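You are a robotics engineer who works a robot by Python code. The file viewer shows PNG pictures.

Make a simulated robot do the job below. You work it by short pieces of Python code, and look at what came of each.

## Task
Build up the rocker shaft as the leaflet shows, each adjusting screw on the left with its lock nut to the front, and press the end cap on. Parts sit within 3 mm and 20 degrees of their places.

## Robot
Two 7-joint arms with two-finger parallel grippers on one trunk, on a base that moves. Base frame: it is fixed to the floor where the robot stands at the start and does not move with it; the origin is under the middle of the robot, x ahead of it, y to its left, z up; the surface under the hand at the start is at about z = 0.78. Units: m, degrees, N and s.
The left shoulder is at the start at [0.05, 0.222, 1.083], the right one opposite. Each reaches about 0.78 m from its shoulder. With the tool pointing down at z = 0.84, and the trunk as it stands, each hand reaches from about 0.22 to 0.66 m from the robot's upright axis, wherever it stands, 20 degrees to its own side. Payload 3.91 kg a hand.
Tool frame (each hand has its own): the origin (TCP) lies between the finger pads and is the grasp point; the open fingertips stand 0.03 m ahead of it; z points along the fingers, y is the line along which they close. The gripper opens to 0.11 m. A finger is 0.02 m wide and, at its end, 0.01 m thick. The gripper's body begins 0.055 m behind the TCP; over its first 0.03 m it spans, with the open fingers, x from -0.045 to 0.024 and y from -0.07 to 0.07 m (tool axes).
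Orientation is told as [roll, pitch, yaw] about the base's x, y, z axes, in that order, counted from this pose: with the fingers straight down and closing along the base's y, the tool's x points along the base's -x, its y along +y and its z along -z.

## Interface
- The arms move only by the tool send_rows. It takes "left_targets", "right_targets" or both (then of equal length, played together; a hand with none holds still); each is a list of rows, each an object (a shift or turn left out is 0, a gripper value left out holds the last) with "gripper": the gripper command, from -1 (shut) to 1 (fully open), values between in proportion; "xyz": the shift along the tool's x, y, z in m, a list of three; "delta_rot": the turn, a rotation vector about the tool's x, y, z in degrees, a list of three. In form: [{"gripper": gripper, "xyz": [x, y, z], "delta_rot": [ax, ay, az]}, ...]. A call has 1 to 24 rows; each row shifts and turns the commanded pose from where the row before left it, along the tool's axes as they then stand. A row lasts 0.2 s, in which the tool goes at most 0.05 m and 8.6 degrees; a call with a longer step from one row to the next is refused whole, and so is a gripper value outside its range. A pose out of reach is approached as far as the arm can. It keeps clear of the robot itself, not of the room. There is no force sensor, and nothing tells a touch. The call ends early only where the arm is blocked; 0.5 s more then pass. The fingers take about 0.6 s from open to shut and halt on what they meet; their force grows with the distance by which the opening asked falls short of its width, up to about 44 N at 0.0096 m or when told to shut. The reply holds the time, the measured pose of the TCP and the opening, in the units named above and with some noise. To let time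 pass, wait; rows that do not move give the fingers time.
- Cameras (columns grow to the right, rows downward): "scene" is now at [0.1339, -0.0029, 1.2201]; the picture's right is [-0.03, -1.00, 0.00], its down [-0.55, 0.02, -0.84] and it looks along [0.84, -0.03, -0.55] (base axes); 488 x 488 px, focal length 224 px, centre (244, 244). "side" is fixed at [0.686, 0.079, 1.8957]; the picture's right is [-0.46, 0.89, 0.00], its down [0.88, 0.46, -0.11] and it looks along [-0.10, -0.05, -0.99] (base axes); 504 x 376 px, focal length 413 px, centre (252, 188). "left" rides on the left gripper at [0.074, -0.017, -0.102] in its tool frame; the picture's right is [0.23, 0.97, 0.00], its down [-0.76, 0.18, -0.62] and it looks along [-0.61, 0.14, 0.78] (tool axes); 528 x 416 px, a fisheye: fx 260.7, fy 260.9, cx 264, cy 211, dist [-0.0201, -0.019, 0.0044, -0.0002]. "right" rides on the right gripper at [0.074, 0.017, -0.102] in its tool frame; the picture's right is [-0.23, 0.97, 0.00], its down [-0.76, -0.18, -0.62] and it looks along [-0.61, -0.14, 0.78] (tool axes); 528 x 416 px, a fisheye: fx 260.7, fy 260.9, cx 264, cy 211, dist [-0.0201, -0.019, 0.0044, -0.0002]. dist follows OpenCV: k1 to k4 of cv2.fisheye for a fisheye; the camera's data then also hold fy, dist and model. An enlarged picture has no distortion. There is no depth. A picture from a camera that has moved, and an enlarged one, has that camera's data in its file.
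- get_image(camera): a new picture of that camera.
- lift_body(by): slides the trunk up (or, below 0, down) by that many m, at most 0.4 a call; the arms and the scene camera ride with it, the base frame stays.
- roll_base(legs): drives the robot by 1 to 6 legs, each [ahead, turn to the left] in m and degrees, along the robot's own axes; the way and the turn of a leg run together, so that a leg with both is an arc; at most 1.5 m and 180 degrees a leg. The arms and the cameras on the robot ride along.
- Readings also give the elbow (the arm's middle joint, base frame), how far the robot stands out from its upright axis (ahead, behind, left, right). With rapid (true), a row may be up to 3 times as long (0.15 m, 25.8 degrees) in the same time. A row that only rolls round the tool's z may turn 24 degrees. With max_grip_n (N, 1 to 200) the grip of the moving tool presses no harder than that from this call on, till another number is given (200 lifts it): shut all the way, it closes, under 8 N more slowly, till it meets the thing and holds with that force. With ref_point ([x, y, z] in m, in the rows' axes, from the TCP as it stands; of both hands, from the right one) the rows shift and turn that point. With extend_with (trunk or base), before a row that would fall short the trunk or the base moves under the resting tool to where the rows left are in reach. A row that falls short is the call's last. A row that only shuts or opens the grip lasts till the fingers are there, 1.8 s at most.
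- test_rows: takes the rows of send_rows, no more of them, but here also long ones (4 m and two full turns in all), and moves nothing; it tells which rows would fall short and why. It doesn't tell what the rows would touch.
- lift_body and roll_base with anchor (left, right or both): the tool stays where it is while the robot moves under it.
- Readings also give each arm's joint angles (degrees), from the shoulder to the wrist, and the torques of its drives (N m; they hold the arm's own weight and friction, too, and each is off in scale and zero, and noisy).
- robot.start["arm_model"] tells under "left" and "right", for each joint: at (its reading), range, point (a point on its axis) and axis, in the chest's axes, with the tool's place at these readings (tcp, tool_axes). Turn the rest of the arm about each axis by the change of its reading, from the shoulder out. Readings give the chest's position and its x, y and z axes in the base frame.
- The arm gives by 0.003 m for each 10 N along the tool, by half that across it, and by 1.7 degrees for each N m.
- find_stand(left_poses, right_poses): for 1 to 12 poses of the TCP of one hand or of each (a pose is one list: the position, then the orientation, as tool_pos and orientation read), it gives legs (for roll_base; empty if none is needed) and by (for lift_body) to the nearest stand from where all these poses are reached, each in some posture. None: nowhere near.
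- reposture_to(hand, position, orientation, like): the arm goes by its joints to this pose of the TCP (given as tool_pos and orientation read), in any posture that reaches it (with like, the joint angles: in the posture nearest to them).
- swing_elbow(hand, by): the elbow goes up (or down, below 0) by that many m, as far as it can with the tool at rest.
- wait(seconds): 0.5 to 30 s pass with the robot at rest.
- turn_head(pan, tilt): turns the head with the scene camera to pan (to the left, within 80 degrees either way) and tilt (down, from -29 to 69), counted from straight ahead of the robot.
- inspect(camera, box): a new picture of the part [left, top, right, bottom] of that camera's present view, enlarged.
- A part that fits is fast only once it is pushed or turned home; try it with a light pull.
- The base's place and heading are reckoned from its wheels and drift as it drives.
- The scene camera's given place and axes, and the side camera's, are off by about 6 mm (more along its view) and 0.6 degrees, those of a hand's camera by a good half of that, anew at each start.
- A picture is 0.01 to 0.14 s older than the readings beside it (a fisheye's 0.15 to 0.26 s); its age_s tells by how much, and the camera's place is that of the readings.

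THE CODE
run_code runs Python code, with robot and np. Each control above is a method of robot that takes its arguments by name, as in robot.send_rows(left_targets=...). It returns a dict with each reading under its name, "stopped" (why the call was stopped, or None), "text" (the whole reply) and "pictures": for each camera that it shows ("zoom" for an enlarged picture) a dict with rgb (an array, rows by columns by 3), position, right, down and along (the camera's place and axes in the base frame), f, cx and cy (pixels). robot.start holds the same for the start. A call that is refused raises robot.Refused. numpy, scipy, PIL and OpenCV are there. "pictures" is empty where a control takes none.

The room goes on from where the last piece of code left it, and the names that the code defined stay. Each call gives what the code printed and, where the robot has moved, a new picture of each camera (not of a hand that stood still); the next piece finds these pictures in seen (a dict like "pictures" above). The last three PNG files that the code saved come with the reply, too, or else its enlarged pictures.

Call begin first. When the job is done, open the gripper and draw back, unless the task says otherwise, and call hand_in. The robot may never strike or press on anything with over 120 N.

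Request:
begin()

```text
The code runs in /workdir/runs/start0.
time_s: 0.0
left_tool_pos: [0.332, 0.2284, 1.192]
left_orientation: [0.0, -0.1, 0.1]
left_opening: 0.1099
left_joint angles: [-12.1, 139.8, 46.1, 98.8, 143.1, -101.0, 41.0]
left_joint torques: [6.58, 4.25, 3.89, -4.11, -0.1, 0.01, 0.01]
left_elbow: [0.1144, 0.4007, 1.3119]
right_tool_pos: [0.3909, -0.0984, 1.2323]
right_orientation: [0.0, 0.0, -0.1]
right_opening: 0.1099
right_joint angles: [136.3, 21.1, -92.4, 72.2, -50.9, 115.2, -120.7]
right_joint torques: [11.44, -0.61, 5.22, -2.13, 0.13, 0.12, -0.07]
right_elbow: [0.2462, -0.3094, 1.2873]
trunk travel left (down, up): [-0.325, 0.157]
robot x, y, heading: [-0.0025, -0.0006, -0.0]
stands out: [0.438, 0.293, 0.478, 0.374]
chest position: [0.0006, -0.0003, 1.0834]
chest axes: [[1.0, 0.0, 0.0], [0.0, 1.0, 0.0], [0.0, 0.0, 1.0]]
head pan, tilt: [-1.8, 33.1]
at 0 s; pictures: scene, right, left, side
```

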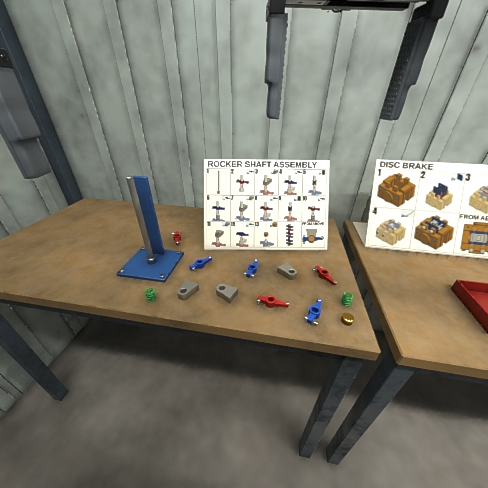

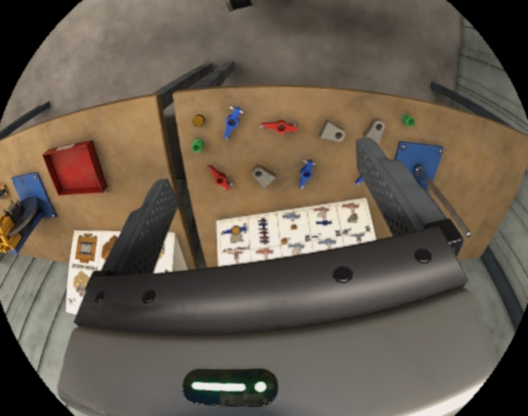

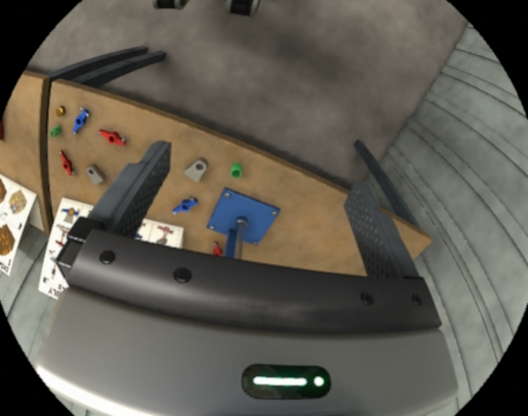

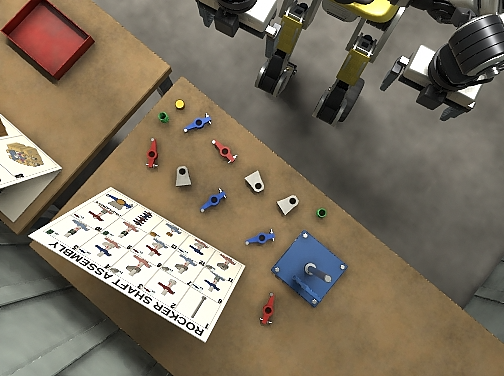

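```python
from PIL import Image
import cv2
def save(a,n,s=1):
    im=Image.fromarray(np.asarray(a).astype(np.uint8))
    if s!=1: im=im.resize((int(im.width*s),int(im.height*s)),Image.LANCZOS)
    im.save(n)
r=robot.inspect(camera="scene",box=[198,140,338,260])
print(r['text'])
z=r['pictures']['zoom']; print(z['rgb'].shape, {k:v for k,v in z.items() if k!='rgb'})
save(z['rgb'],'a.png',2)
print(robot.start.keys())
print(robot.start['arm_model'])
```

```text
3.49 times; it has an f, cx and cy of its own
(488, 488, 3) {'position': array([ 0.1339, -0.0029,  1.2201]), 'right': array([-0.0307, -0.9995,  0.    ]), 'down': array([-0.5459,  0.0168, -0.8377]), 'along': array([ 0.8373, -0.0257, -0.5462]), 'f': 782.3, 'cx': 160.3, 'cy': 397.4, 'age_s': 0.041}
dict_keys(['stopped', 'text', 'time_s', 'left_tool_pos', 'left_orientation', 'left_opening', 'left_joint angles', 'left_joint torques', 'left_elbow', 'right_tool_pos', 'right_orientation', 'right_opening', 'right_joint angles', 'right_joint torques', 'right_elbow', 'trunk travel left (down, up)', 'robot x, y, heading', 'stands out', 'chest position', 'chest axes', 'head pan, tilt', 'pictures', 'arm_model'])
{'left': {'at': [-12.08, 139.8, 46.07, 98.84, 143.14, -100.96, 40.98], 'range': [[-66.0, 170.0], [-23.0, 147.0], [-147.0, 147.0], [2.0, 144.0], [-164.0, 164.0], [-115.0, 115.0], [-172.0, 172.0]], 'point': [[0.05, 0.1578, 0.0], [0.05, 0.2222, 0.0], [0.0643, 0.2799, 0.0667], [0.1131, 0.4033, 0.2285], [0.187, 0.3551, 0.2618], [0.3323, 0.2292, 0.2992], [0.3323, 0.2292, 0.2442]], 'axis': [[0.0, -1.0, 0.0], [0.9779, 0.0, -0.2092], [-0.1598, -0.6454, -0.7469], [0.6106, 0.5299, -0.5885], [-0.7419, 0.6428, -0.1909], [-0.6548, -0.7558, -0.0004], [-0.0009, 0.0002, 1.0]], 'slides': [False, False, False, False, False, False, False], 'tcp':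 [0.3324, 0.2292, 0.1092], 'tool_axes': [[-1.0, -0.0014, -0.0009], [-0.0014, 1.0, -0.0002], [0.0009, -0.0002, -1.0]]}, 'right': {'at': [136.25, 21.09, -92.38, 72.2, -50.87, 115.16, -120.66], 'range': [[-66.0, 170.0], [-23.0, 147.0], [-147.0, 147.0], [2.0, 144.0], [-164.0, 164.0], [-115.0, 115.0], [-172.0, 172.0]], 'point': [[0.05, -0.1578, 0.0], [0.05, -0.2222, 0.0], [0.1076, -0.2544, 0.0602], [0.2476, -0.3107, 0.2052], [0.3008, -0.2516, 0.2559], [0.3913, -0.0993, 0.3393], [0.3914, -0.0992, 0.2843]], 'axis': [[0.0, -1.0, 0.0], [0.7224, 0.0, -0.6915], [0.6451, -0.3598, 0.674], [-0.7115, 0.0388, 0.7017], [0.4624, 0.7776, 0.426], [-0.8594, 0.5113, -0.0003], [0.0007, 0.0006, -1.0]], 'slides': [False, False, False, False, False, False, False], 'tcp': [0.3915, -0.0992, 0.1493], 'tool_axes': [[-1.0, 0.0015, -0.0007], [0.0015, 1.0, 0.0006], [0.0007, 0.0006, -1.0]]}}
at 0 s; pictures: a.png
```

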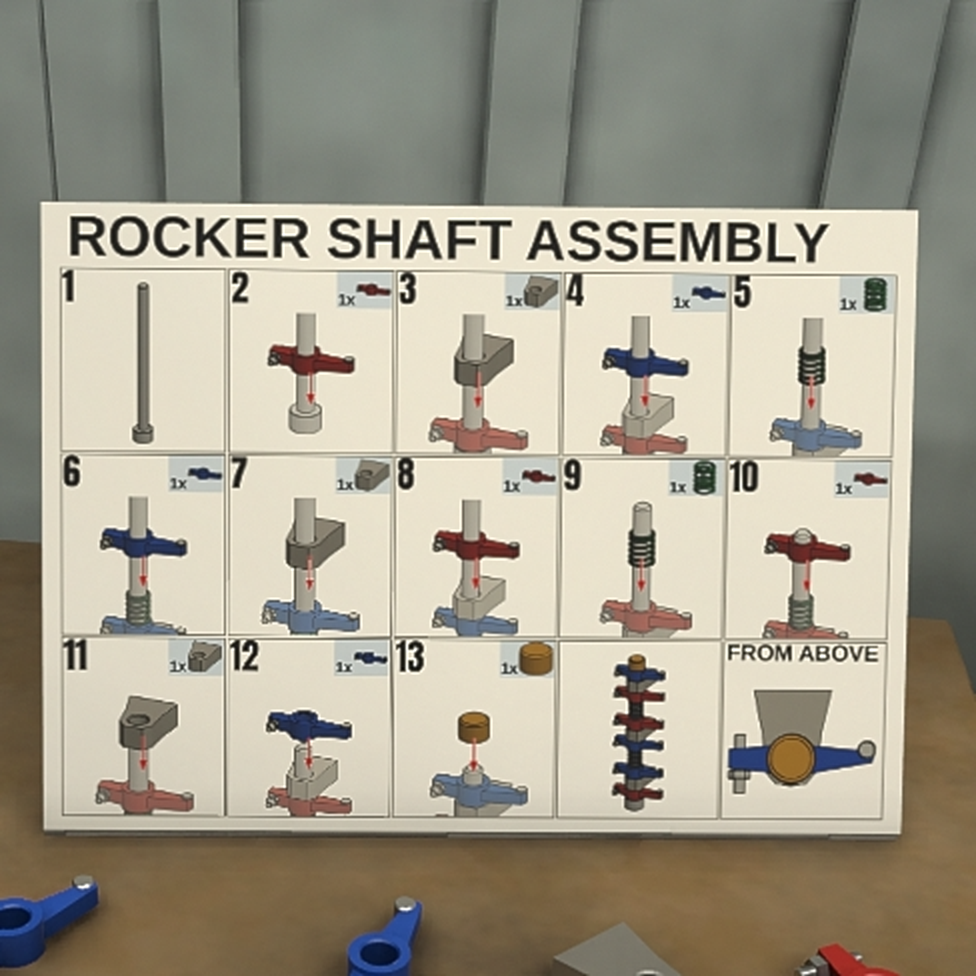

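```python
def zoom(cam,box,n=None,s=2):
    r=robot.inspect(camera=cam,box=[int(b) for b in box])
    z=r['pictures']['zoom']
    if n: save(z['rgb'],n,s)
    return z
z1=zoom('scene',[272,215,332,255],'a.png')
z2=zoom('scene',[200,165,280,235],'b.png')
z3=zoom('side',[130,85,370,335],'c.png',3)
```

```text
at 0 s; pictures: a.png, b.png, c.png
```

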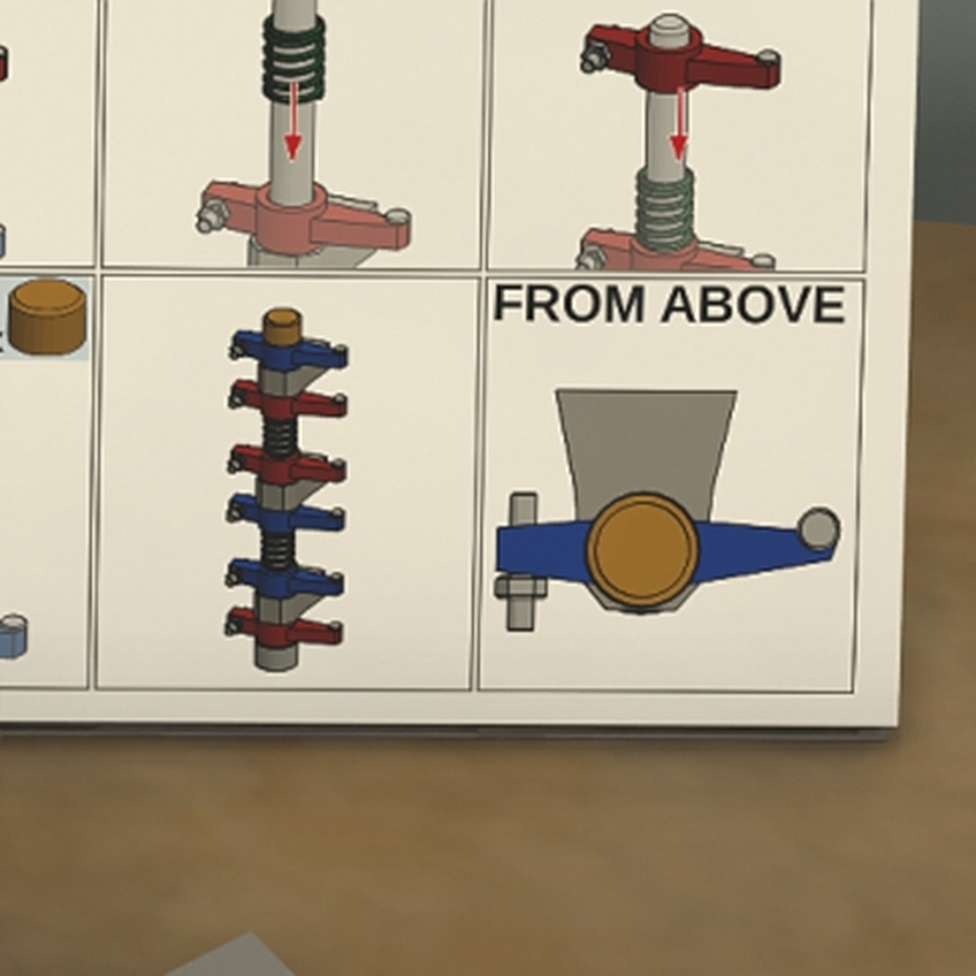

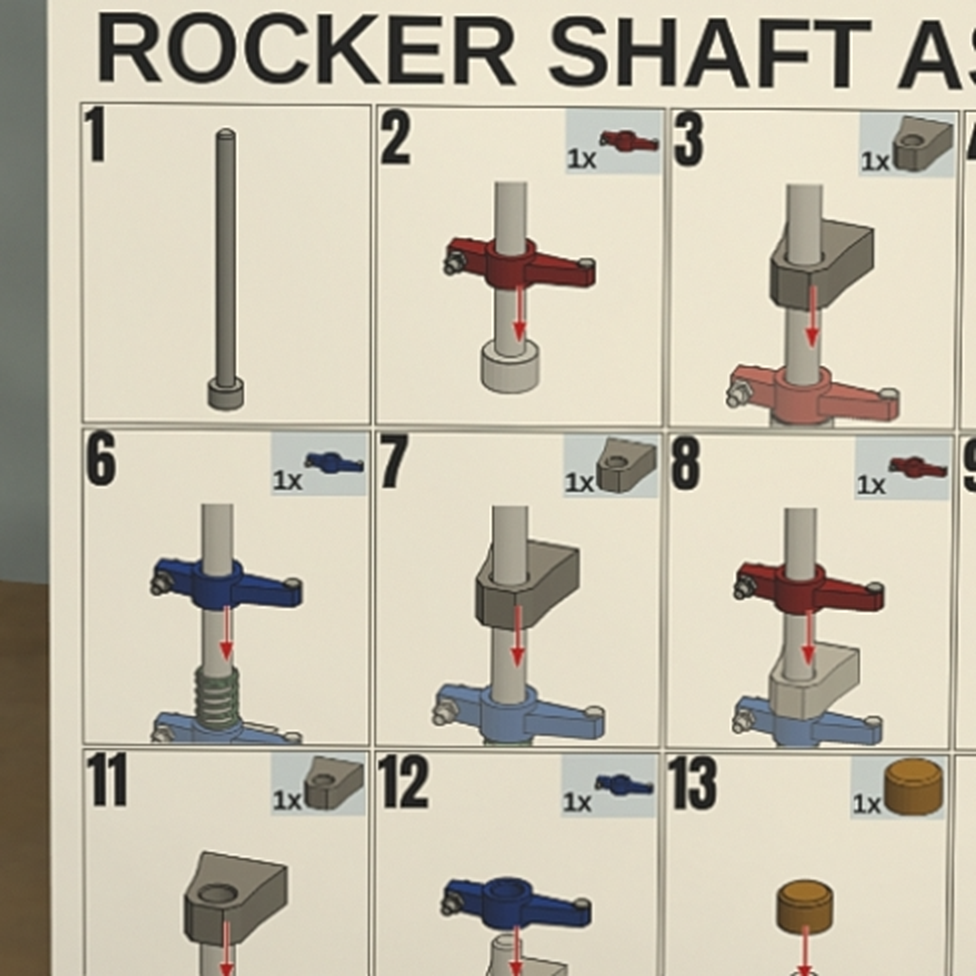

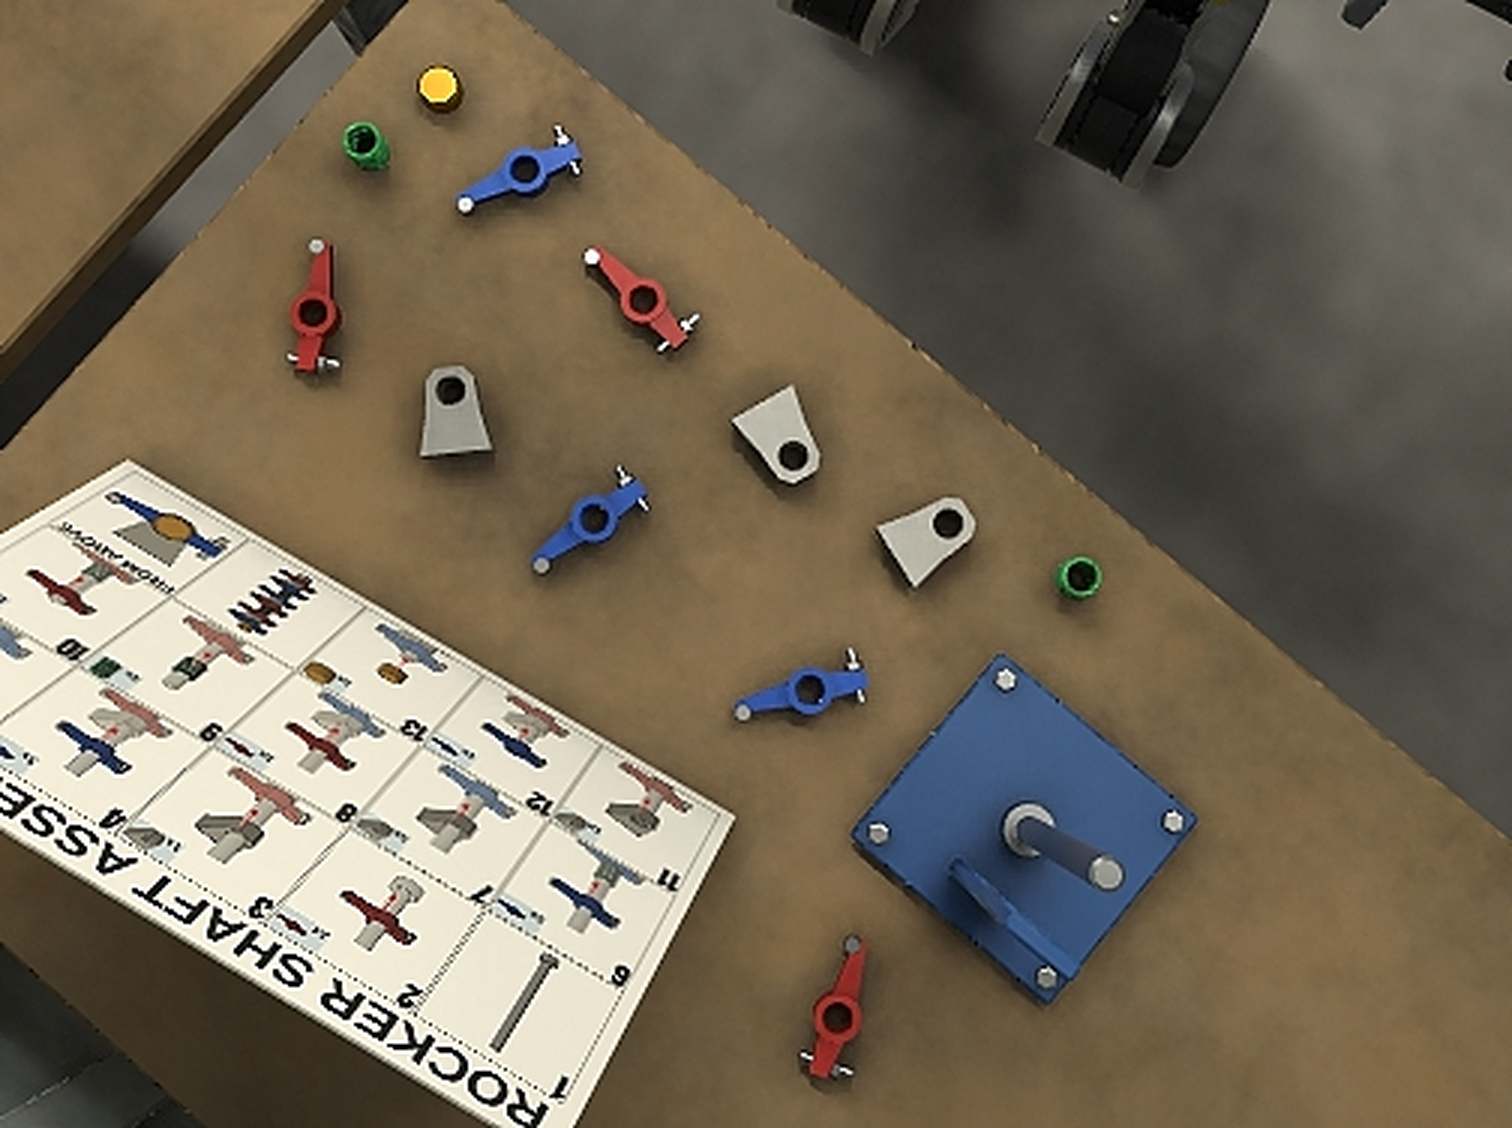

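```python
z1=zoom('scene',[100,165,220,285],'a.png')
z2=zoom('side',[260,225,360,335],'b.png',2)
z3=zoom('scene',[235,235,365,335],'c.png',2)
for z in (z1,z2,z3): print({k:v for k,v in z.items() if k!='rgb'}, z['rgb'].shape)
for k,v in robot.start['pictures'].items(): print(k,{a:b for a,b in v.items() if a!='rgb'})
```

```text
{'position': array([ 0.1339, -0.0029,  1.2201]), 'right': array([-0.0307, -0.9995,  0.    ]), 'down': array([-0.5459,  0.0168, -0.8377]), 'along': array([ 0.8373, -0.0257, -0.5462]), 'f': 912.7, 'cx': 585.6, 'cy': 321.3, 'age_s': 0.041} (488, 488, 3)
{'position': array([0.686 , 0.079 , 1.8957]), 'right': array([-0.4636,  0.8861,  0.    ]), 'down': array([ 0.8803,  0.4606, -0.1138]), 'along': array([-0.1009, -0.0528, -0.9935]), 'f': 1412.9, 'cx': 53.7, 'cy': -126.5, 'age_s': 0.03} (376, 504, 3)
{'position': array([ 0.1339, -0.0029,  1.2201]), 'right': array([-0.0307, -0.9995,  0.    ]), 'down': array([-0.5459,  0.0168, -0.8377]), 'along': array([ 0.8373, -0.0257, -0.5462]), 'f': 842.5, 'cx': 33.8, 'cy': 90.1, 'age_s': 0.041} (488, 488, 3)
scene {'position': array([ 0.1339, -0.0029,  1.2201]), 'right': array([-0.0307, -0.9995,  0.    ]), 'down': array([-0.5459,  0.0168, -0.8377]), 'along': array([ 0.8373, -0.0257, -0.5462]), 'f': 224.4, 'cx': 244.0, 'cy': 244.0, 'age_s': 0.041}
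right {'position': array([ 0.3187, -0.0849,  1.334 ]), 'right': array([0.2289, 0.9735, 0.001 ]), 'down': array([ 0.7614, -0.1797,  0.6229]), 'along': array([ 0.6065, -0.1417, -0.7823]), 'f': 260.7, 'cx': 264.0, 'cy': 211.0, 'fy': 260.9, 'dist': array([-0.0201, -0.019 ,  0.0044, -0.0002]), 'model': 'fisheye', 'age_s': 0.192}
left {'position': array([0.2595, 0.2113, 1.2943]), 'right': array([-2.286e-01,  9.735e-01, -4.000e-04]), 'down': array([0.7605, 0.1789, 0.6241]), 'along': array([ 0.6077,  0.1423, -0.7813]), 'f': 260.7, 'cx': 264.0, 'cy': 211.0, 'fy': 260.9, 'dist': array([-0.0201, -0.019 ,  0.0044, -0.0002]), 'model': 'fisheye', 'age_s': 0.194}
side {'position': array([0.686 , 0.079 , 1.8957]), 'right': array([-0.4636,  0.8861,  0.    ]), 'down': array([ 0.8803,  0.4606, -0.1138]), 'along': array([-0.1009, -0.0528, -0.9935]), 'f': 413.3, 'cx': 252.0, 'cy': 188.0, 'age_s': 0.03}
at 0 s; pictures: a.png, b.png, c.png
```

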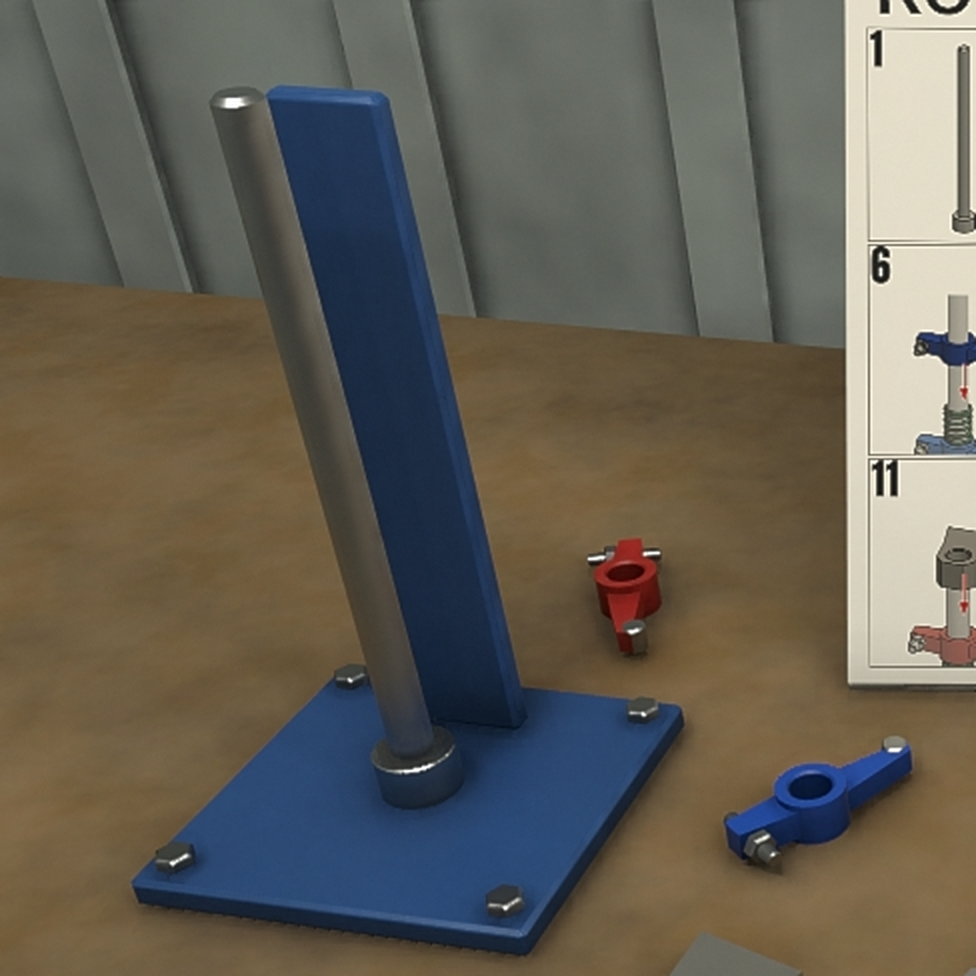

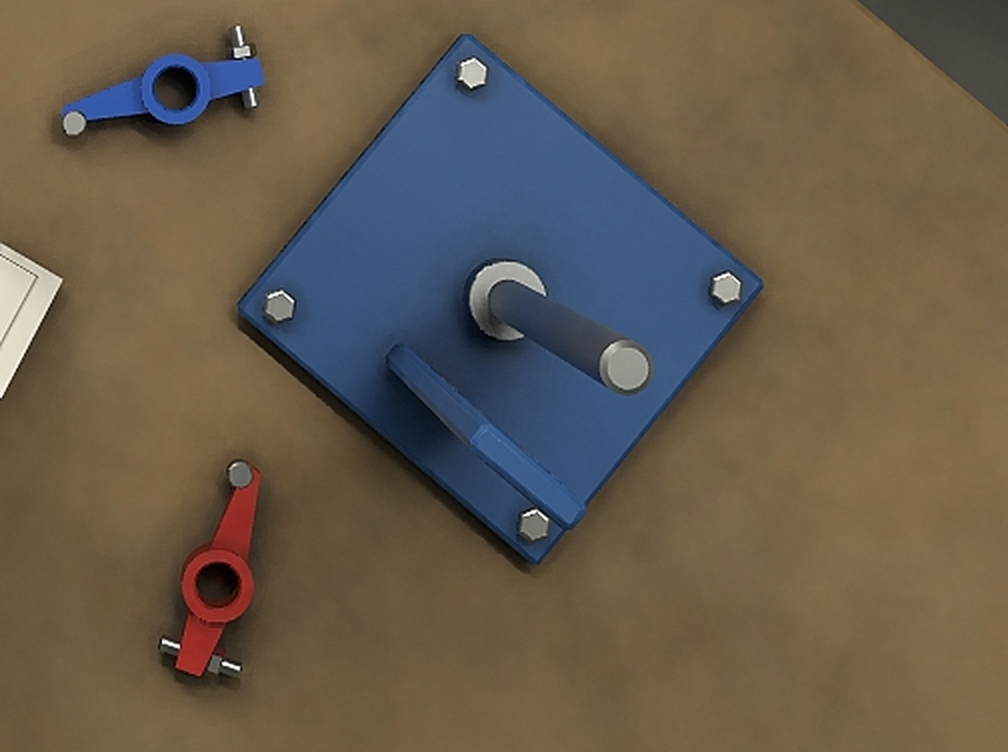

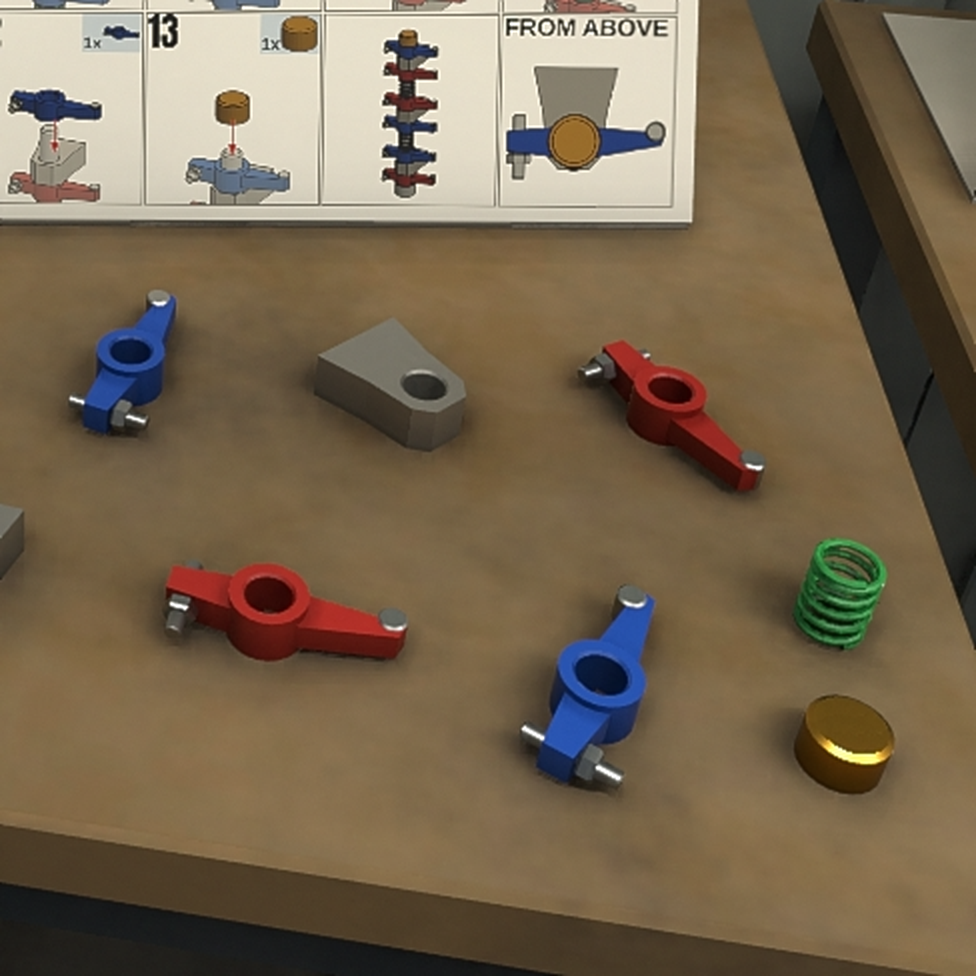

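```python
from scipy.spatial.transform import Rotation as Rot
np.set_printoptions(precision=4,suppress=True,linewidth=150)
def camR(c):
    M=np.stack([c['right'],c['down'],c['along']],1)
    u,s,vt=np.linalg.svd(M); return u@vt
def ray(c,u,v):
    if c.get('model')=='fisheye':
        K=np.array([[c['f'],0,c['cx']],[0,c['fy'],c['cy']],[0,0,1.]])
        p=cv2.fisheye.undistortPoints(np.array([[[u,v]]],float),K,np.array(c['dist'],float))[0,0]
        d=np.array([p[0],p[1],1])
    else:
        d=np.array([(u-c['cx'])/c['f'],(v-c['cy'])/c.get('fy',c['f']),1])
    d=camR(c)@d
    return np.array(c['position'],float),d/np.linalg.norm(d)
def proj(c,P):
    P=np.atleast_2d(P)
    q=(P-c['position'])@camR(c)
    if c.get('model')=='fisheye':
        r=np.hypot(q[:,0],q[:,1]); th=np.arctan2(r,q[:,2]); k=c['dist']
        td=th*(1+k[0]*th**2+k[1]*th**4+k[2]*th**6+k[3]*th**8)
        return np.stack([c['cx']+c['f']*td*q[:,0]/r,c['cy']+c['fy']*td*q[:,1]/r],1)
    return np.stack([c['cx']+c['f']*q[:,0]/q[:,2],c['cy']+c.get('fy',c['f'])*q[:,1]/q[:,2]],1)
def onz(c,u,v,z):
    o,d=ray(c,u,v); return o+d*(z-o[2])/d[2]
def tri(rays):
    A=np.zeros((3,3));b=np.zeros(3)
    for o,d in rays:
        M=np.eye(3)-np.outer(d,d);A+=M;b+=M@o
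    p=np.linalg.solve(A,b)
    return p,[float(np.linalg.norm(np.cross(p-o,d))) for o,d in rays]
pairs={'top':((236,96),(627,368)),'b_fr':((505,895),(472,73)),'b_fl':((175,852),(725,287)),'b_br':((642,706),(279,306)),'b_bl':((350,673),(533,524)),
'red':((626,570),(217,584)),'redpad':((634,627),(240,474)),'blue':((811,783),(175,88)),'bluepad':((895,743),(74,124)),'plR':((380,95),(481,436)),'plL':((276,90),(576,517))}
T={}
for k,(a,b) in pairs.items():
    p,e=tri([ray(z1,a[0]/2,a[1]/2),ray(z2,b[0]/2,b[1]/2)]);T[k]=p;print(k,p,np.round(e,4))
for a,b in (('b_fr','b_fl'),('b_br','b_bl'),('plR','plL'),('b_fr','b_br')):
    d=T[b]-T[a];print(a,b,np.linalg.norm(d),np.degrees(np.arctan2(d[1],d[0])))
```

```text
top [0.6906 0.2565 1.0581] [0.0039 0.0039]
b_fr [0.6205 0.2074 0.8039] [0.0042 0.0042]
b_fl [0.6474 0.3298 0.804 ] [0.005 0.005]
b_br [0.7331 0.1832 0.8039] [0.0054 0.0054]
b_bl [0.7599 0.3057 0.8042] [0.0062 0.0062]
red [0.8349 0.2103 0.8065] [0.0063 0.0063]
redpad [0.7956 0.1995 0.8015] [0.0059 0.0059]
blue [0.6789 0.1097 0.8054] [0.0048 0.0048]
bluepad [0.7092 0.0818 0.801 ] [0.0048 0.0048]
plR [0.7285 0.2292 1.0471] [0.0036 0.0036]
plL [0.7361 0.2647 1.0467] [0.0039 0.0039]
b_fr b_fl 0.12527105541718803 77.62271694723529
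b_br b_bl 0.12537740447809897 77.68405815812473
plR plL 0.03634259937432229 77.85545496957563
b_fr b_br 0.1151809526777463 -12.144972256792768
at 0 s; pictures: none, as the robot has not moved
```

```python
import time
S=robot.start['pictures']['side']
# z3 from previous call was overwritten; use the 3x picture of side box [130,85,370,335]
zs=zoom('side',[130,85,370,335])
pts={'cap':(438,86),'sprA':(362,140),'sprB':(1081,577),'blue3':(525,173),'blue3p':(465,205),'red2':(314,313),'red2p':(317,245),'red3':(643,299),'red3p':(592,257),
'blue2':(594,519),'blue2p':(541,565),'blue1':(810,690),'blue1p':(743,712),'red1':(837,1016),'red1p':(852,944),
'ped3':(451,390),'ped3f':(457,454),'ped2':(793,456),'ped2f':(763,404),'ped1':(948,522),'ped1f':(896,558),
'edge1':(500,0),'edge2':(1511,840),'leafL':(572,1127),'leafBL':(735,817),'leafBR':(128,460),'edgeR':(0,450),'edgeR2':(410,0)}
P0={}
for k,(u,v) in pts.items():
    P0[k]=onz(zs,u/3,v/3,0.78 if k[:4] in('edge','leaf') else 0.80);print(k,P0[k])
for k in ('red1','red2','red3','blue1','blue2','blue3'):
    d=P0[k+'p']-P0[k];print(k,np.degrees(np.arctan2(d[1],d[0])),np.linalg.norm(d))
for k in ('ped1','ped2','ped3'):
    d=P0[k+'f']-P0[k];print(k,np.degrees(np.arctan2(d[1],d[0])),np.linalg.norm(d))
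AM=robot.start['arm_model']
def fk(h,q,full=False):
    m=AM[h];R=np.eye(3);t=np.zeros(3);pts=[]
    for i in range(7):
        a=np.array(m['axis'][i]);a=a/np.linalg.norm(a);p=np.array(m['point'][i])
        pts.append(R@p+t)
        Ri=Rot.from_rotvec(a*np.radians(q[i]-m['at'][i])).as_matrix()
        t=R@(p-Ri@p)+t;R=R@Ri
    P=R@np.array(m['tcp'])+t;RR=R@np.array(m['tool_axes']).T
    return (P,RR,pts) if full else (P,RR)
R0=np.diag([-1.,1,-1])
def ori2R(o): return Rot.from_euler('xyz',o,degrees=True).as_matrix()@R0
def R2ori(R): return Rot.from_matrix(R@R0).as_euler('xyz',degrees=True)
print(fk('left',robot.start['left_joint angles']))
r=robot.turn_head(pan=40,tilt=0)
print(r['text'])
```

```text
cap [ 0.4621 -0.2616  0.8   ]
sprA [ 0.5128 -0.2861  0.8   ]
sprB [0.5475 0.216  0.8   ]
blue3 [ 0.4851 -0.1892  0.8   ]
blue3p [ 0.5192 -0.2118  0.8   ]
red2 [ 0.6188 -0.26    0.8   ]
red2p [ 0.5818 -0.2786  0.8   ]
red3 [ 0.5203 -0.09    0.8   ]
red3p [ 0.5118 -0.1291  0.8   ]
blue2 [ 0.65   -0.0536  0.8   ]
blue2p [ 0.6884 -0.0683  0.8   ]
blue1 [0.6798 0.1054 0.8   ]
blue1p [0.7092 0.0767 0.8   ]
red1 [0.8369 0.2044 0.8   ]
red1p [0.7971 0.1935 0.8   ]
ped3 [ 0.6217 -0.1652  0.8   ]
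ped3f [ 0.6536 -0.1436  0.8   ]
ped2 [0.5625 0.0331 0.8   ]
ped2f [0.5432 0.0029 0.8   ]
ped1 [0.5549 0.1321 0.8   ]
ped1f [0.588  0.1146 0.8   ]
edge1 [ 0.392  -0.2602  0.78  ]
edge2 [0.5662 0.5118 0.78  ]
leafL [0.9662 0.0996 0.78  ]
leafBL [0.7661 0.101  0.78  ]
leafBR [ 0.7481 -0.3215  0.78  ]
edgeR [ 0.7786 -0.3929  0.78  ]
edgeR2 [ 0.4179 -0.3096  0.78  ]
red1 -164.6999831686204 0.04121300918079809
red2 -153.29155762355003 0.04141777844988298
red3 -102.1499597585098 0.03999011141822215
blue1 -44.340337229045794 0.041080014323113694
blue2 -21.07567063365655 0.04108731225005966
blue3 -33.52482383721735 0.04083616574295791
ped1 -27.812179276161082 0.037416502813995396
ped2 -122.64776216499548 0.03579484755850359
ped3 34.00270469407887 0.0385317760003416
(array([0.3325, 0.2293, 0.1094]), array([[-1.    , -0.0019,  0.0012],
       [-0.0019,  1.    ,  0.0003],
       [-0.0012,  0.0003, -1.    ]]))
time_s: 1.5
left_tool_pos: [0.332, 0.2284, 1.192]
left_orientation: [0.0, 0.0, 0.1]
left_opening: 0.1099
left_joint angles: [-12.1, 139.8, 46.1, 98.8, 143.1, -101.0, 41.0]
left_joint torques: [6.71, 4.23, 3.84, -4.04, -0.09, 0.02, 0.01]
left_elbow: [0.1144, 0.4007, 1.3119]
right_tool_pos: [0.3909, -0.0984, 1.2323]
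right_orientation: [0.0, 0.0, -0.1]
right_opening: 0.1099
right_joint angles: [136.3, 21.1, -92.4, 72.2, -50.9, 115.2, -120.7]
right_joint torques: [11.25, -0.49, 5.37, -2.33, 0.16, 0.08, -0.11]
right_elbow: [0.2462, -0.3094, 1.2873]
trunk travel left (down, up): [-0.325, 0.157]
robot x, y, heading: [-0.0025, -0.0006, -0.0]
stands out: [0.438, 0.293, 0.478, 0.374]
chest position: [0.0006, -0.0003, 1.0834]
chest axes: [[1.0, 0.0, 0.0], [0.0, 1.0, 0.0], [0.0, 0.0, 1.0]]
head pan, tilt: [40.1, 0.1]
at 1 s; pictures: scene, side, 009_zoom.png
```

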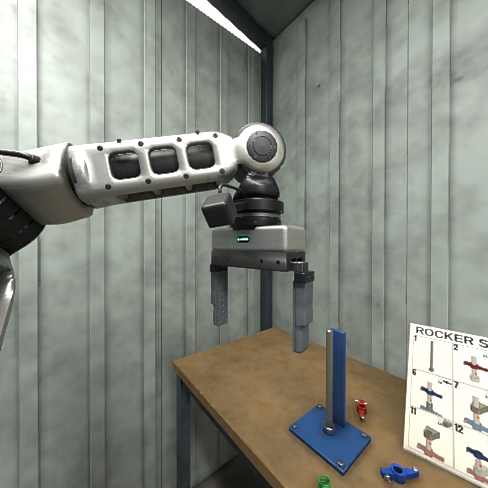

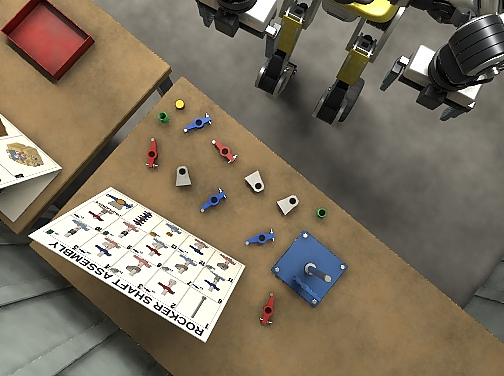

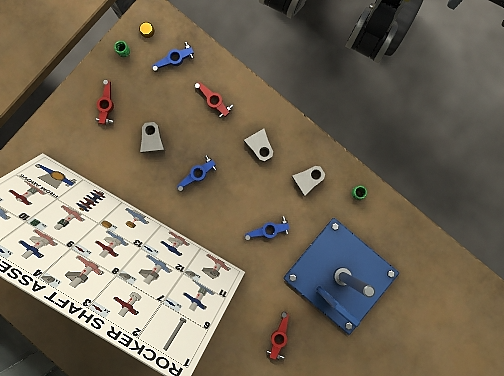

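```python
za=zoom('scene',[150,110,400,360],'a.png')
r=robot.turn_head(pan=-20,tilt=-12)
zb=zoom('scene',[100,60,400,360],'b.png')
```

```text
at 3 s; pictures: scene, side, a.png, b.png
```

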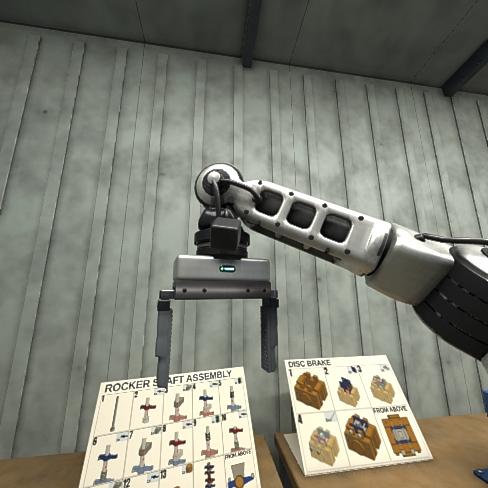

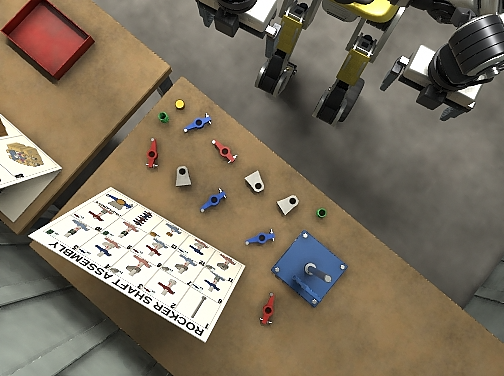

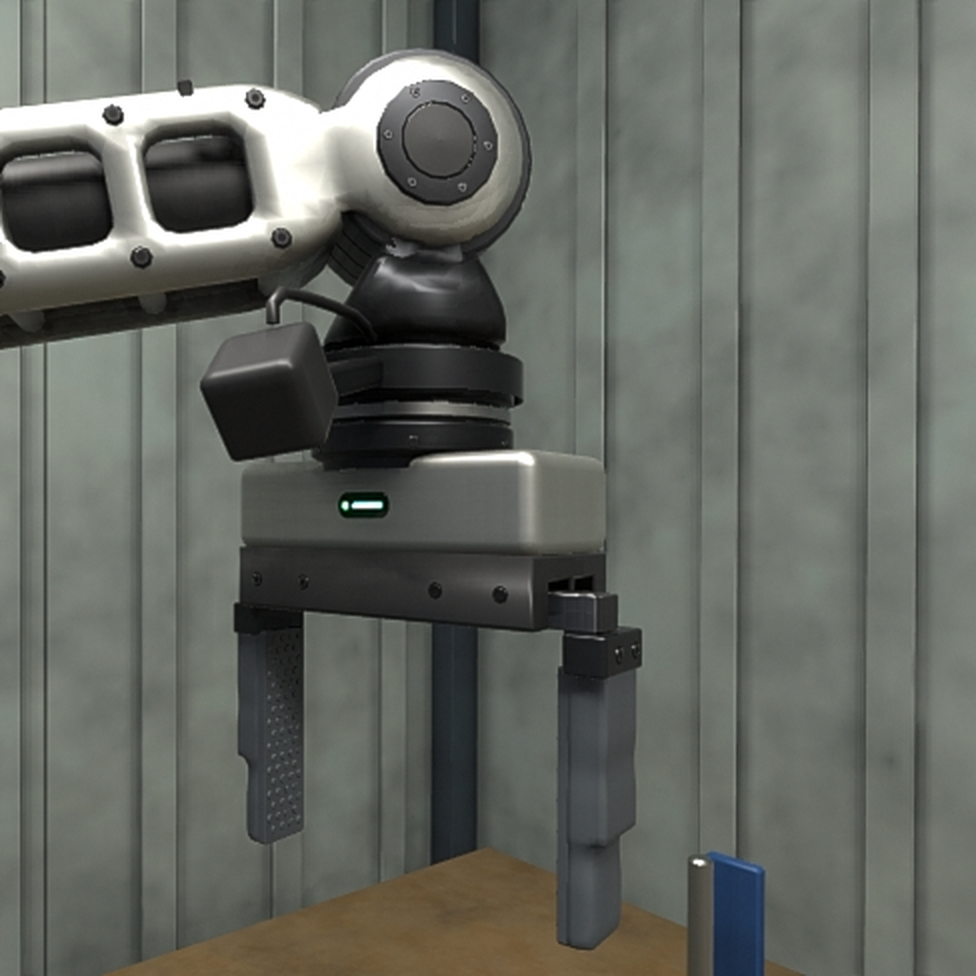

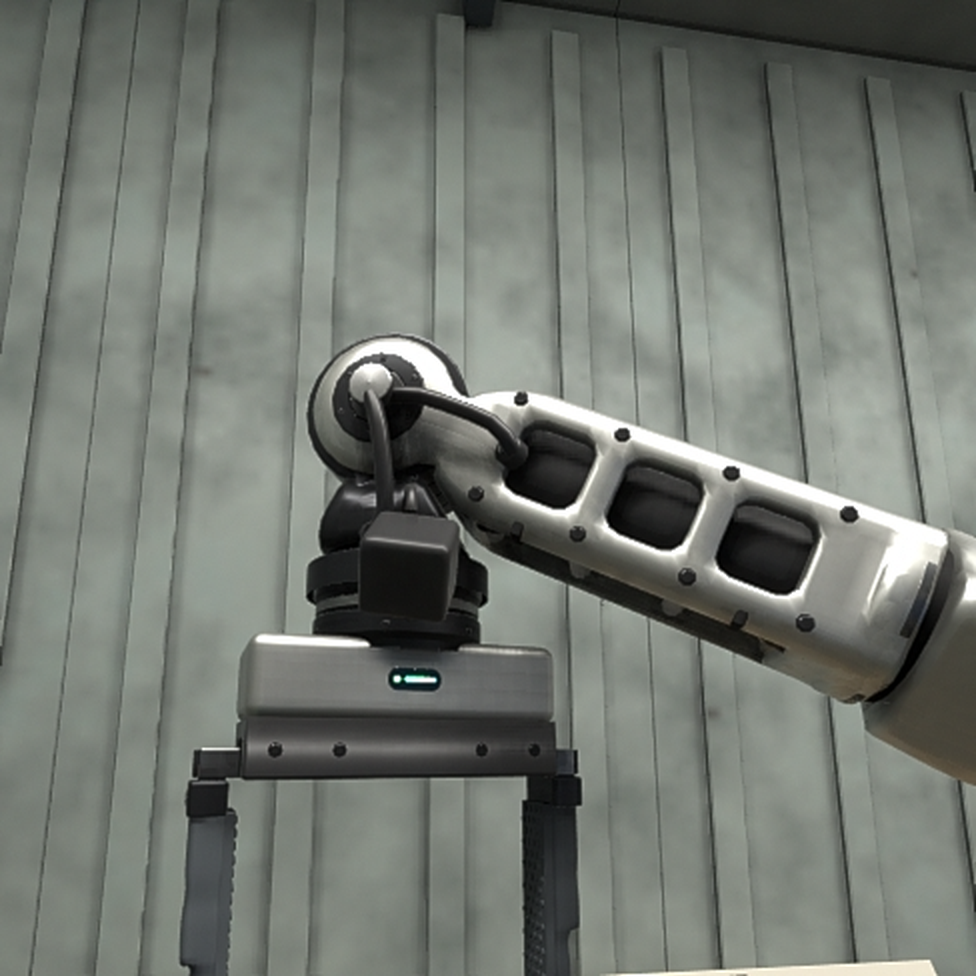

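```python
from scipy.optimize import least_squares
def toolR(az,al,camtop=True):
    # az: azimuth the fingers point to; al: lean from vertical; camera on the upper (az) side if camtop
    a=np.radians(az);l=np.radians(al)
    h=np.array([np.cos(a),np.sin(a),0]);up=np.array([0,0,1.])
    z=h*np.sin(l)-up*np.cos(l);x=h*np.cos(l)+up*np.sin(l)
    if not camtop:x=-x
    return np.stack([x,np.cross(z,x),z],1)
def ik(h,P,R,q0,w=0.02,wm=0.0):
    rg=np.array(AM[h]['range']);lo=rg[:,0]+2;hi=rg[:,1]-2
    q0=np.clip(q0,lo+.1,hi-.1);mid=rg.mean(1);hw=(rg[:,1]-rg[:,0])/2
    def f(q):
        p,r=fk(h,q)
        return np.r_[(p-P)*1000,Rot.from_matrix(r@R.T).as_rotvec()*200,w*(q-q0)/10,wm*((q-mid)/hw)**3]
    s=least_squares(f,q0,bounds=(lo,hi),max_nfev=60)
    e=f(s.x);return s.x,np.linalg.norm(e[:6])
rng=np.random.default_rng(0)
def iks(h,P,R,n=10):
    rg=np.array(AM[h]['range']);out=[]
    for i in range(n):
        q,e=ik(h,P,R,rng.uniform(rg[:,0],rg[:,1]),w=0,wm=1.0)
        if e<2 and not any(np.abs(q-o).max()<15 for o in out): out.append(q)
    return out
t=time.time()
for name,az in(('rock',90),('ped',0)):
  for z in (0.83,1.09):
    R=toolR(az,52);P=np.array([0.5,0.13,z-1.083])-0.02*R[:,2]
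    for h in (('right',) if name=='rock' else ('right','left')):
      for q in iks(h,P,R,8): print(name,z,h,np.round(q),np.round(fk(h,q,True)[2][3]+[0,0,1.083],2))
print(time.time()-t)
```

```text
rock 0.83 right [  89.   10. -114.   70.  -30.   30.  -69.] [ 0.35 -0.25  1.07]
rock 0.83 right [ 64.  11. -73.  70. -82.  51. -48.] [ 0.32 -0.26  0.96]
rock 1.09 right [100.  11. -78.  69. -58.  62. -34.] [ 0.34 -0.26  1.14]
ped 0.83 right [ 58.  -9. -82.  82.   5. -92. -98.] [ 0.3  -0.16  0.93]
ped 0.83 right [  86.  -12. -110.   82. -143.   81.  109.] [ 0.34 -0.14  1.06]
ped 0.83 right [ 32. -20. -54.  82. 152.  86.  54.] [ 0.2  -0.11  0.86]
ped 0.83 left [  80.   41. -105.  121. -162.   76.   97.] [0.28 0.4  1.04]
ped 1.09 right [ 123.   -9.  -98.   81. -107.   82.   92.] [ 0.29 -0.16  1.24]
ped 1.09 right [105. -10. -79.  80.  51. -98. -96.] [ 0.33 -0.15  1.16]
ped 1.09 left [ 120.   42.  -95.  120. -114.   81.   80.] [0.25 0.41 1.2 ]
ped 1.09 left [ 118.   42.  -93.  120.   65.  -83. -100.] [0.26 0.41 1.19]
ped 1.09 left [ -41.  142.   64.  120. -107.   67.   86.] [0.22 0.39 1.26]
10.234455108642578
at 3 s; pictures: none, as the robot has not moved
```

```python
r=robot.turn_head(pan=0,tilt=69)
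zb=zoom('side',[190,0,504,235],'b.png')
for uv in ((275,88),(330,118),(283,45),(350,70)):
    print(uv,onz(S,*uv,0.1),onz(S,*uv,0.5))
```

```text
(275, 88) [ 0.0546 -0.1346  0.1   ] [ 0.1952 -0.087   0.5   ]
(330, 118) [0.064  0.1462 0.1   ] [0.2026 0.1312 0.5   ]
(283, 45) [-0.1425 -0.1952  0.1   ] [ 0.042  -0.1341  0.5   ]
(350, 70) [-0.1775  0.1272  0.1   ] [0.0148 0.1165 0.5   ]
at 5 s; pictures: scene, side, b.png
```

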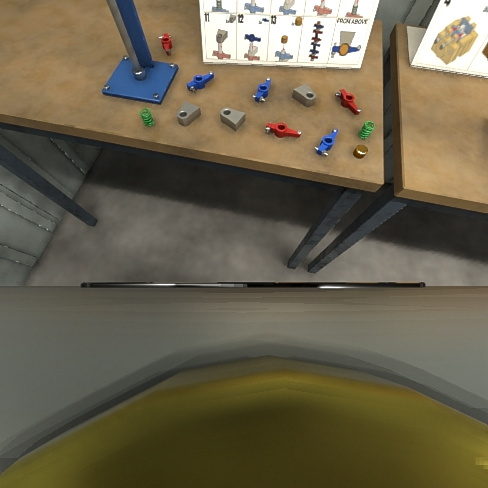

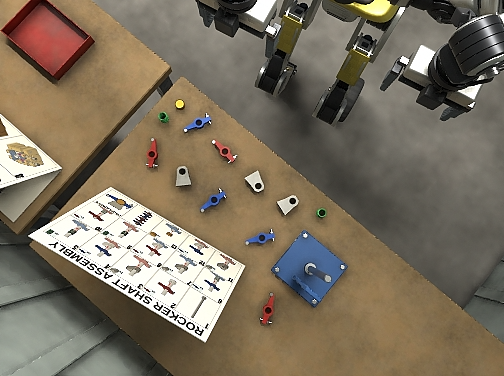

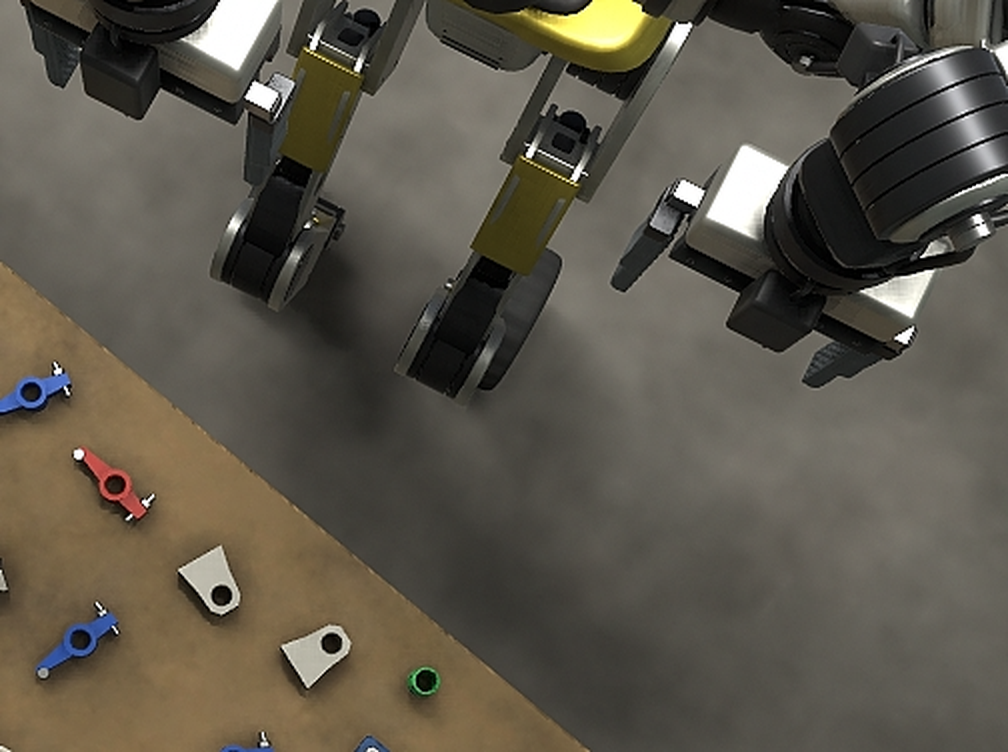

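```python
last={}
def upd(r):
    global last
    if 'right_tool_pos' in r: last=r
    if r.get('stopped'): print('STOPPED:',r['stopped'])
    return r
def meas(h): return np.array(last[h+'_tool_pos'],float),ori2R(last[h+'_orientation'])
CMD={}
def sync(h=None):
    for k in ([h] if h else ['left','right']): CMD[k]=meas(k)
def mkrows(P0_,R0_,way,step=0.04,rstep=7.5):
    rows=[];P,R=P0_,R0_
    for (P1,R1) in way:
        P1=np.array(P1,float)
        rv=Rot.from_matrix(R.T@R1).as_rotvec()
        n=max(1,int(np.ceil(max(np.linalg.norm(P1-P)/step,np.degrees(np.linalg.norm(rv))/rstep)-1e-6)))
        dP=(P1-P)/n;dR=Rot.from_rotvec(rv/n).as_matrix()
        for i in range(n):
            rows.append({'xyz':[float(v) for v in R.T@dP],'delta_rot':[float(v) for v in np.degrees(rv/n)]})
            R=R@dR
        P,R=P1,R1
    return rows
def show(h):
    P,R=meas(h);Pc,Rc=CMD[h]
    print(h,'P',P,'err mm',np.round((P-Pc)*1000,1),'rot',np.round(np.degrees(Rot.from_matrix(R@Rc.T).as_rotvec()),1),'open',last[h+'_opening'],'q',last[h+'_joint angles'],'chest z',last['chest position'][2])
def path(h,way,step=0.04,rstep=7.5,grip=None,quiet=False,**kw):
    rows=mkrows(*CMD[h],way,step,rstep)
    if grip is not None: rows[0]['gripper']=grip
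    for i in range(0,len(rows),24):
        r=upd(robot.send_rows(**{h+'_targets':rows[i:i+24]},**kw))
        if r.get('stopped'):
            print(r['text']);sync(h);raise RuntimeError('stopped')
    CMD[h]=(np.array(way[-1][0],float),way[-1][1])
    if not quiet: show(h)
    return r
def goto(h,P=None,R=None,**kw):
    return path(h,[(CMD[h][0] if P is None else P,CMD[h][1] if R is None else R)],**kw)
def rel(h,d,**kw): return goto(h,CMD[h][0]+np.array(d,float),**kw)
def g_of(w): return float(np.clip(w/0.11*2-1,-1,1))
def grip(h,w,n=None):
    kw={} if n is None else {'max_grip_n':n}
    r=upd(robot.send_rows(**{h+'_targets':[{'gripper':g_of(w)}]},**kw));print('opening',r[h+'_opening']);return r
def test(h,way,step=0.04):
    rows=mkrows(*CMD[h],way,1,90)
    print(robot.test_rows(**{h+'_targets':rows})['text'])
upd(robot.turn_head(pan=0,tilt=33));sync()
sc=robot.start['pictures']['scene']
for nm,a,b in (('TL',(204,159.5),(208,342)),('TR',(329.5,160),(29,236)),('BL',(204.5,249.5),(245,265)),('BR',(327,250),(110,187))):
    print(nm,tri([ray(sc,*a),ray(S,*b)]))
Pl,Rl=CMD['left']
way=[(np.array([0.2,0.48,1.19]),Rot.from_euler('z',30,degrees=True).as_matrix()@Rl)]
test('left',way)
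r=path('left',way)
print(r['text'])
```

```text
TL (array([0.9115, 0.1022, 1.0491]), [0.0032360008356547313, 0.0032360008356546567])
TR (array([ 0.8987, -0.3157,  1.0492]), [0.006269025079121464, 0.006269025079121571])
BL (array([0.7621, 0.1048, 0.7915]), [0.0063012977856821955, 0.0063012977856822])
BR (array([ 0.7504, -0.3115,  0.7894]), [0.008274291948908328, 0.008274291948908365])
every row is in reach
left P [0.2032 0.4807 1.192 ] err mm [3.2 0.7 2. ] rot [-0.4 -0.1  0.1] open 0.1099 q [36.9, 132.6, -12.3, 95.3, 130.0, -114.0, 25.5] chest z 1.0822
time_s: 8.6
left_tool_pos: [0.2032, 0.4807, 1.192]
left_orientation: [-0.4, 0.1, 30.2]
left_opening: 0.1099
left_joint angles: [36.9, 132.6, -12.3, 95.3, 130.0, -114.0, 25.5]
left_joint torques: [0.32, 8.18, 4.87, -2.57, -0.18, 0.11, 0.04]
left_elbow: [-0.0536, 0.4434, 1.2537]
right_tool_pos: [0.3908, -0.0983, 1.2324]
right_orientation: [0.0, 0.0, -0.1]
right_opening: 0.1099
right_joint angles: [136.3, 21.0, -92.4, 72.0, -50.8, 115.3, -120.8]
right_joint torques: [11.42, -1.22, 5.29, -2.47, 0.09, 0.06, -0.07]
right_elbow: [0.2487, -0.3107, 1.2857]
left joints allow a turn about the tool's z of: [190.0, -150.0]
trunk travel left (down, up): [-0.325, 0.157]
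robot x, y, heading: [-0.0025, -0.0006, -0.0]
stands out: [0.438, 0.293, 0.546, 0.374]
chest position: [0.0002, 0.0, 1.0822]
chest axes: [[1.0, 0.0, 0.0], [0.0, 1.0, -0.0001], [0.0, 0.0001, 1.0]]
head pan, tilt: [0.0, 33.0]
at 9 s; pictures: scene, left, side
```

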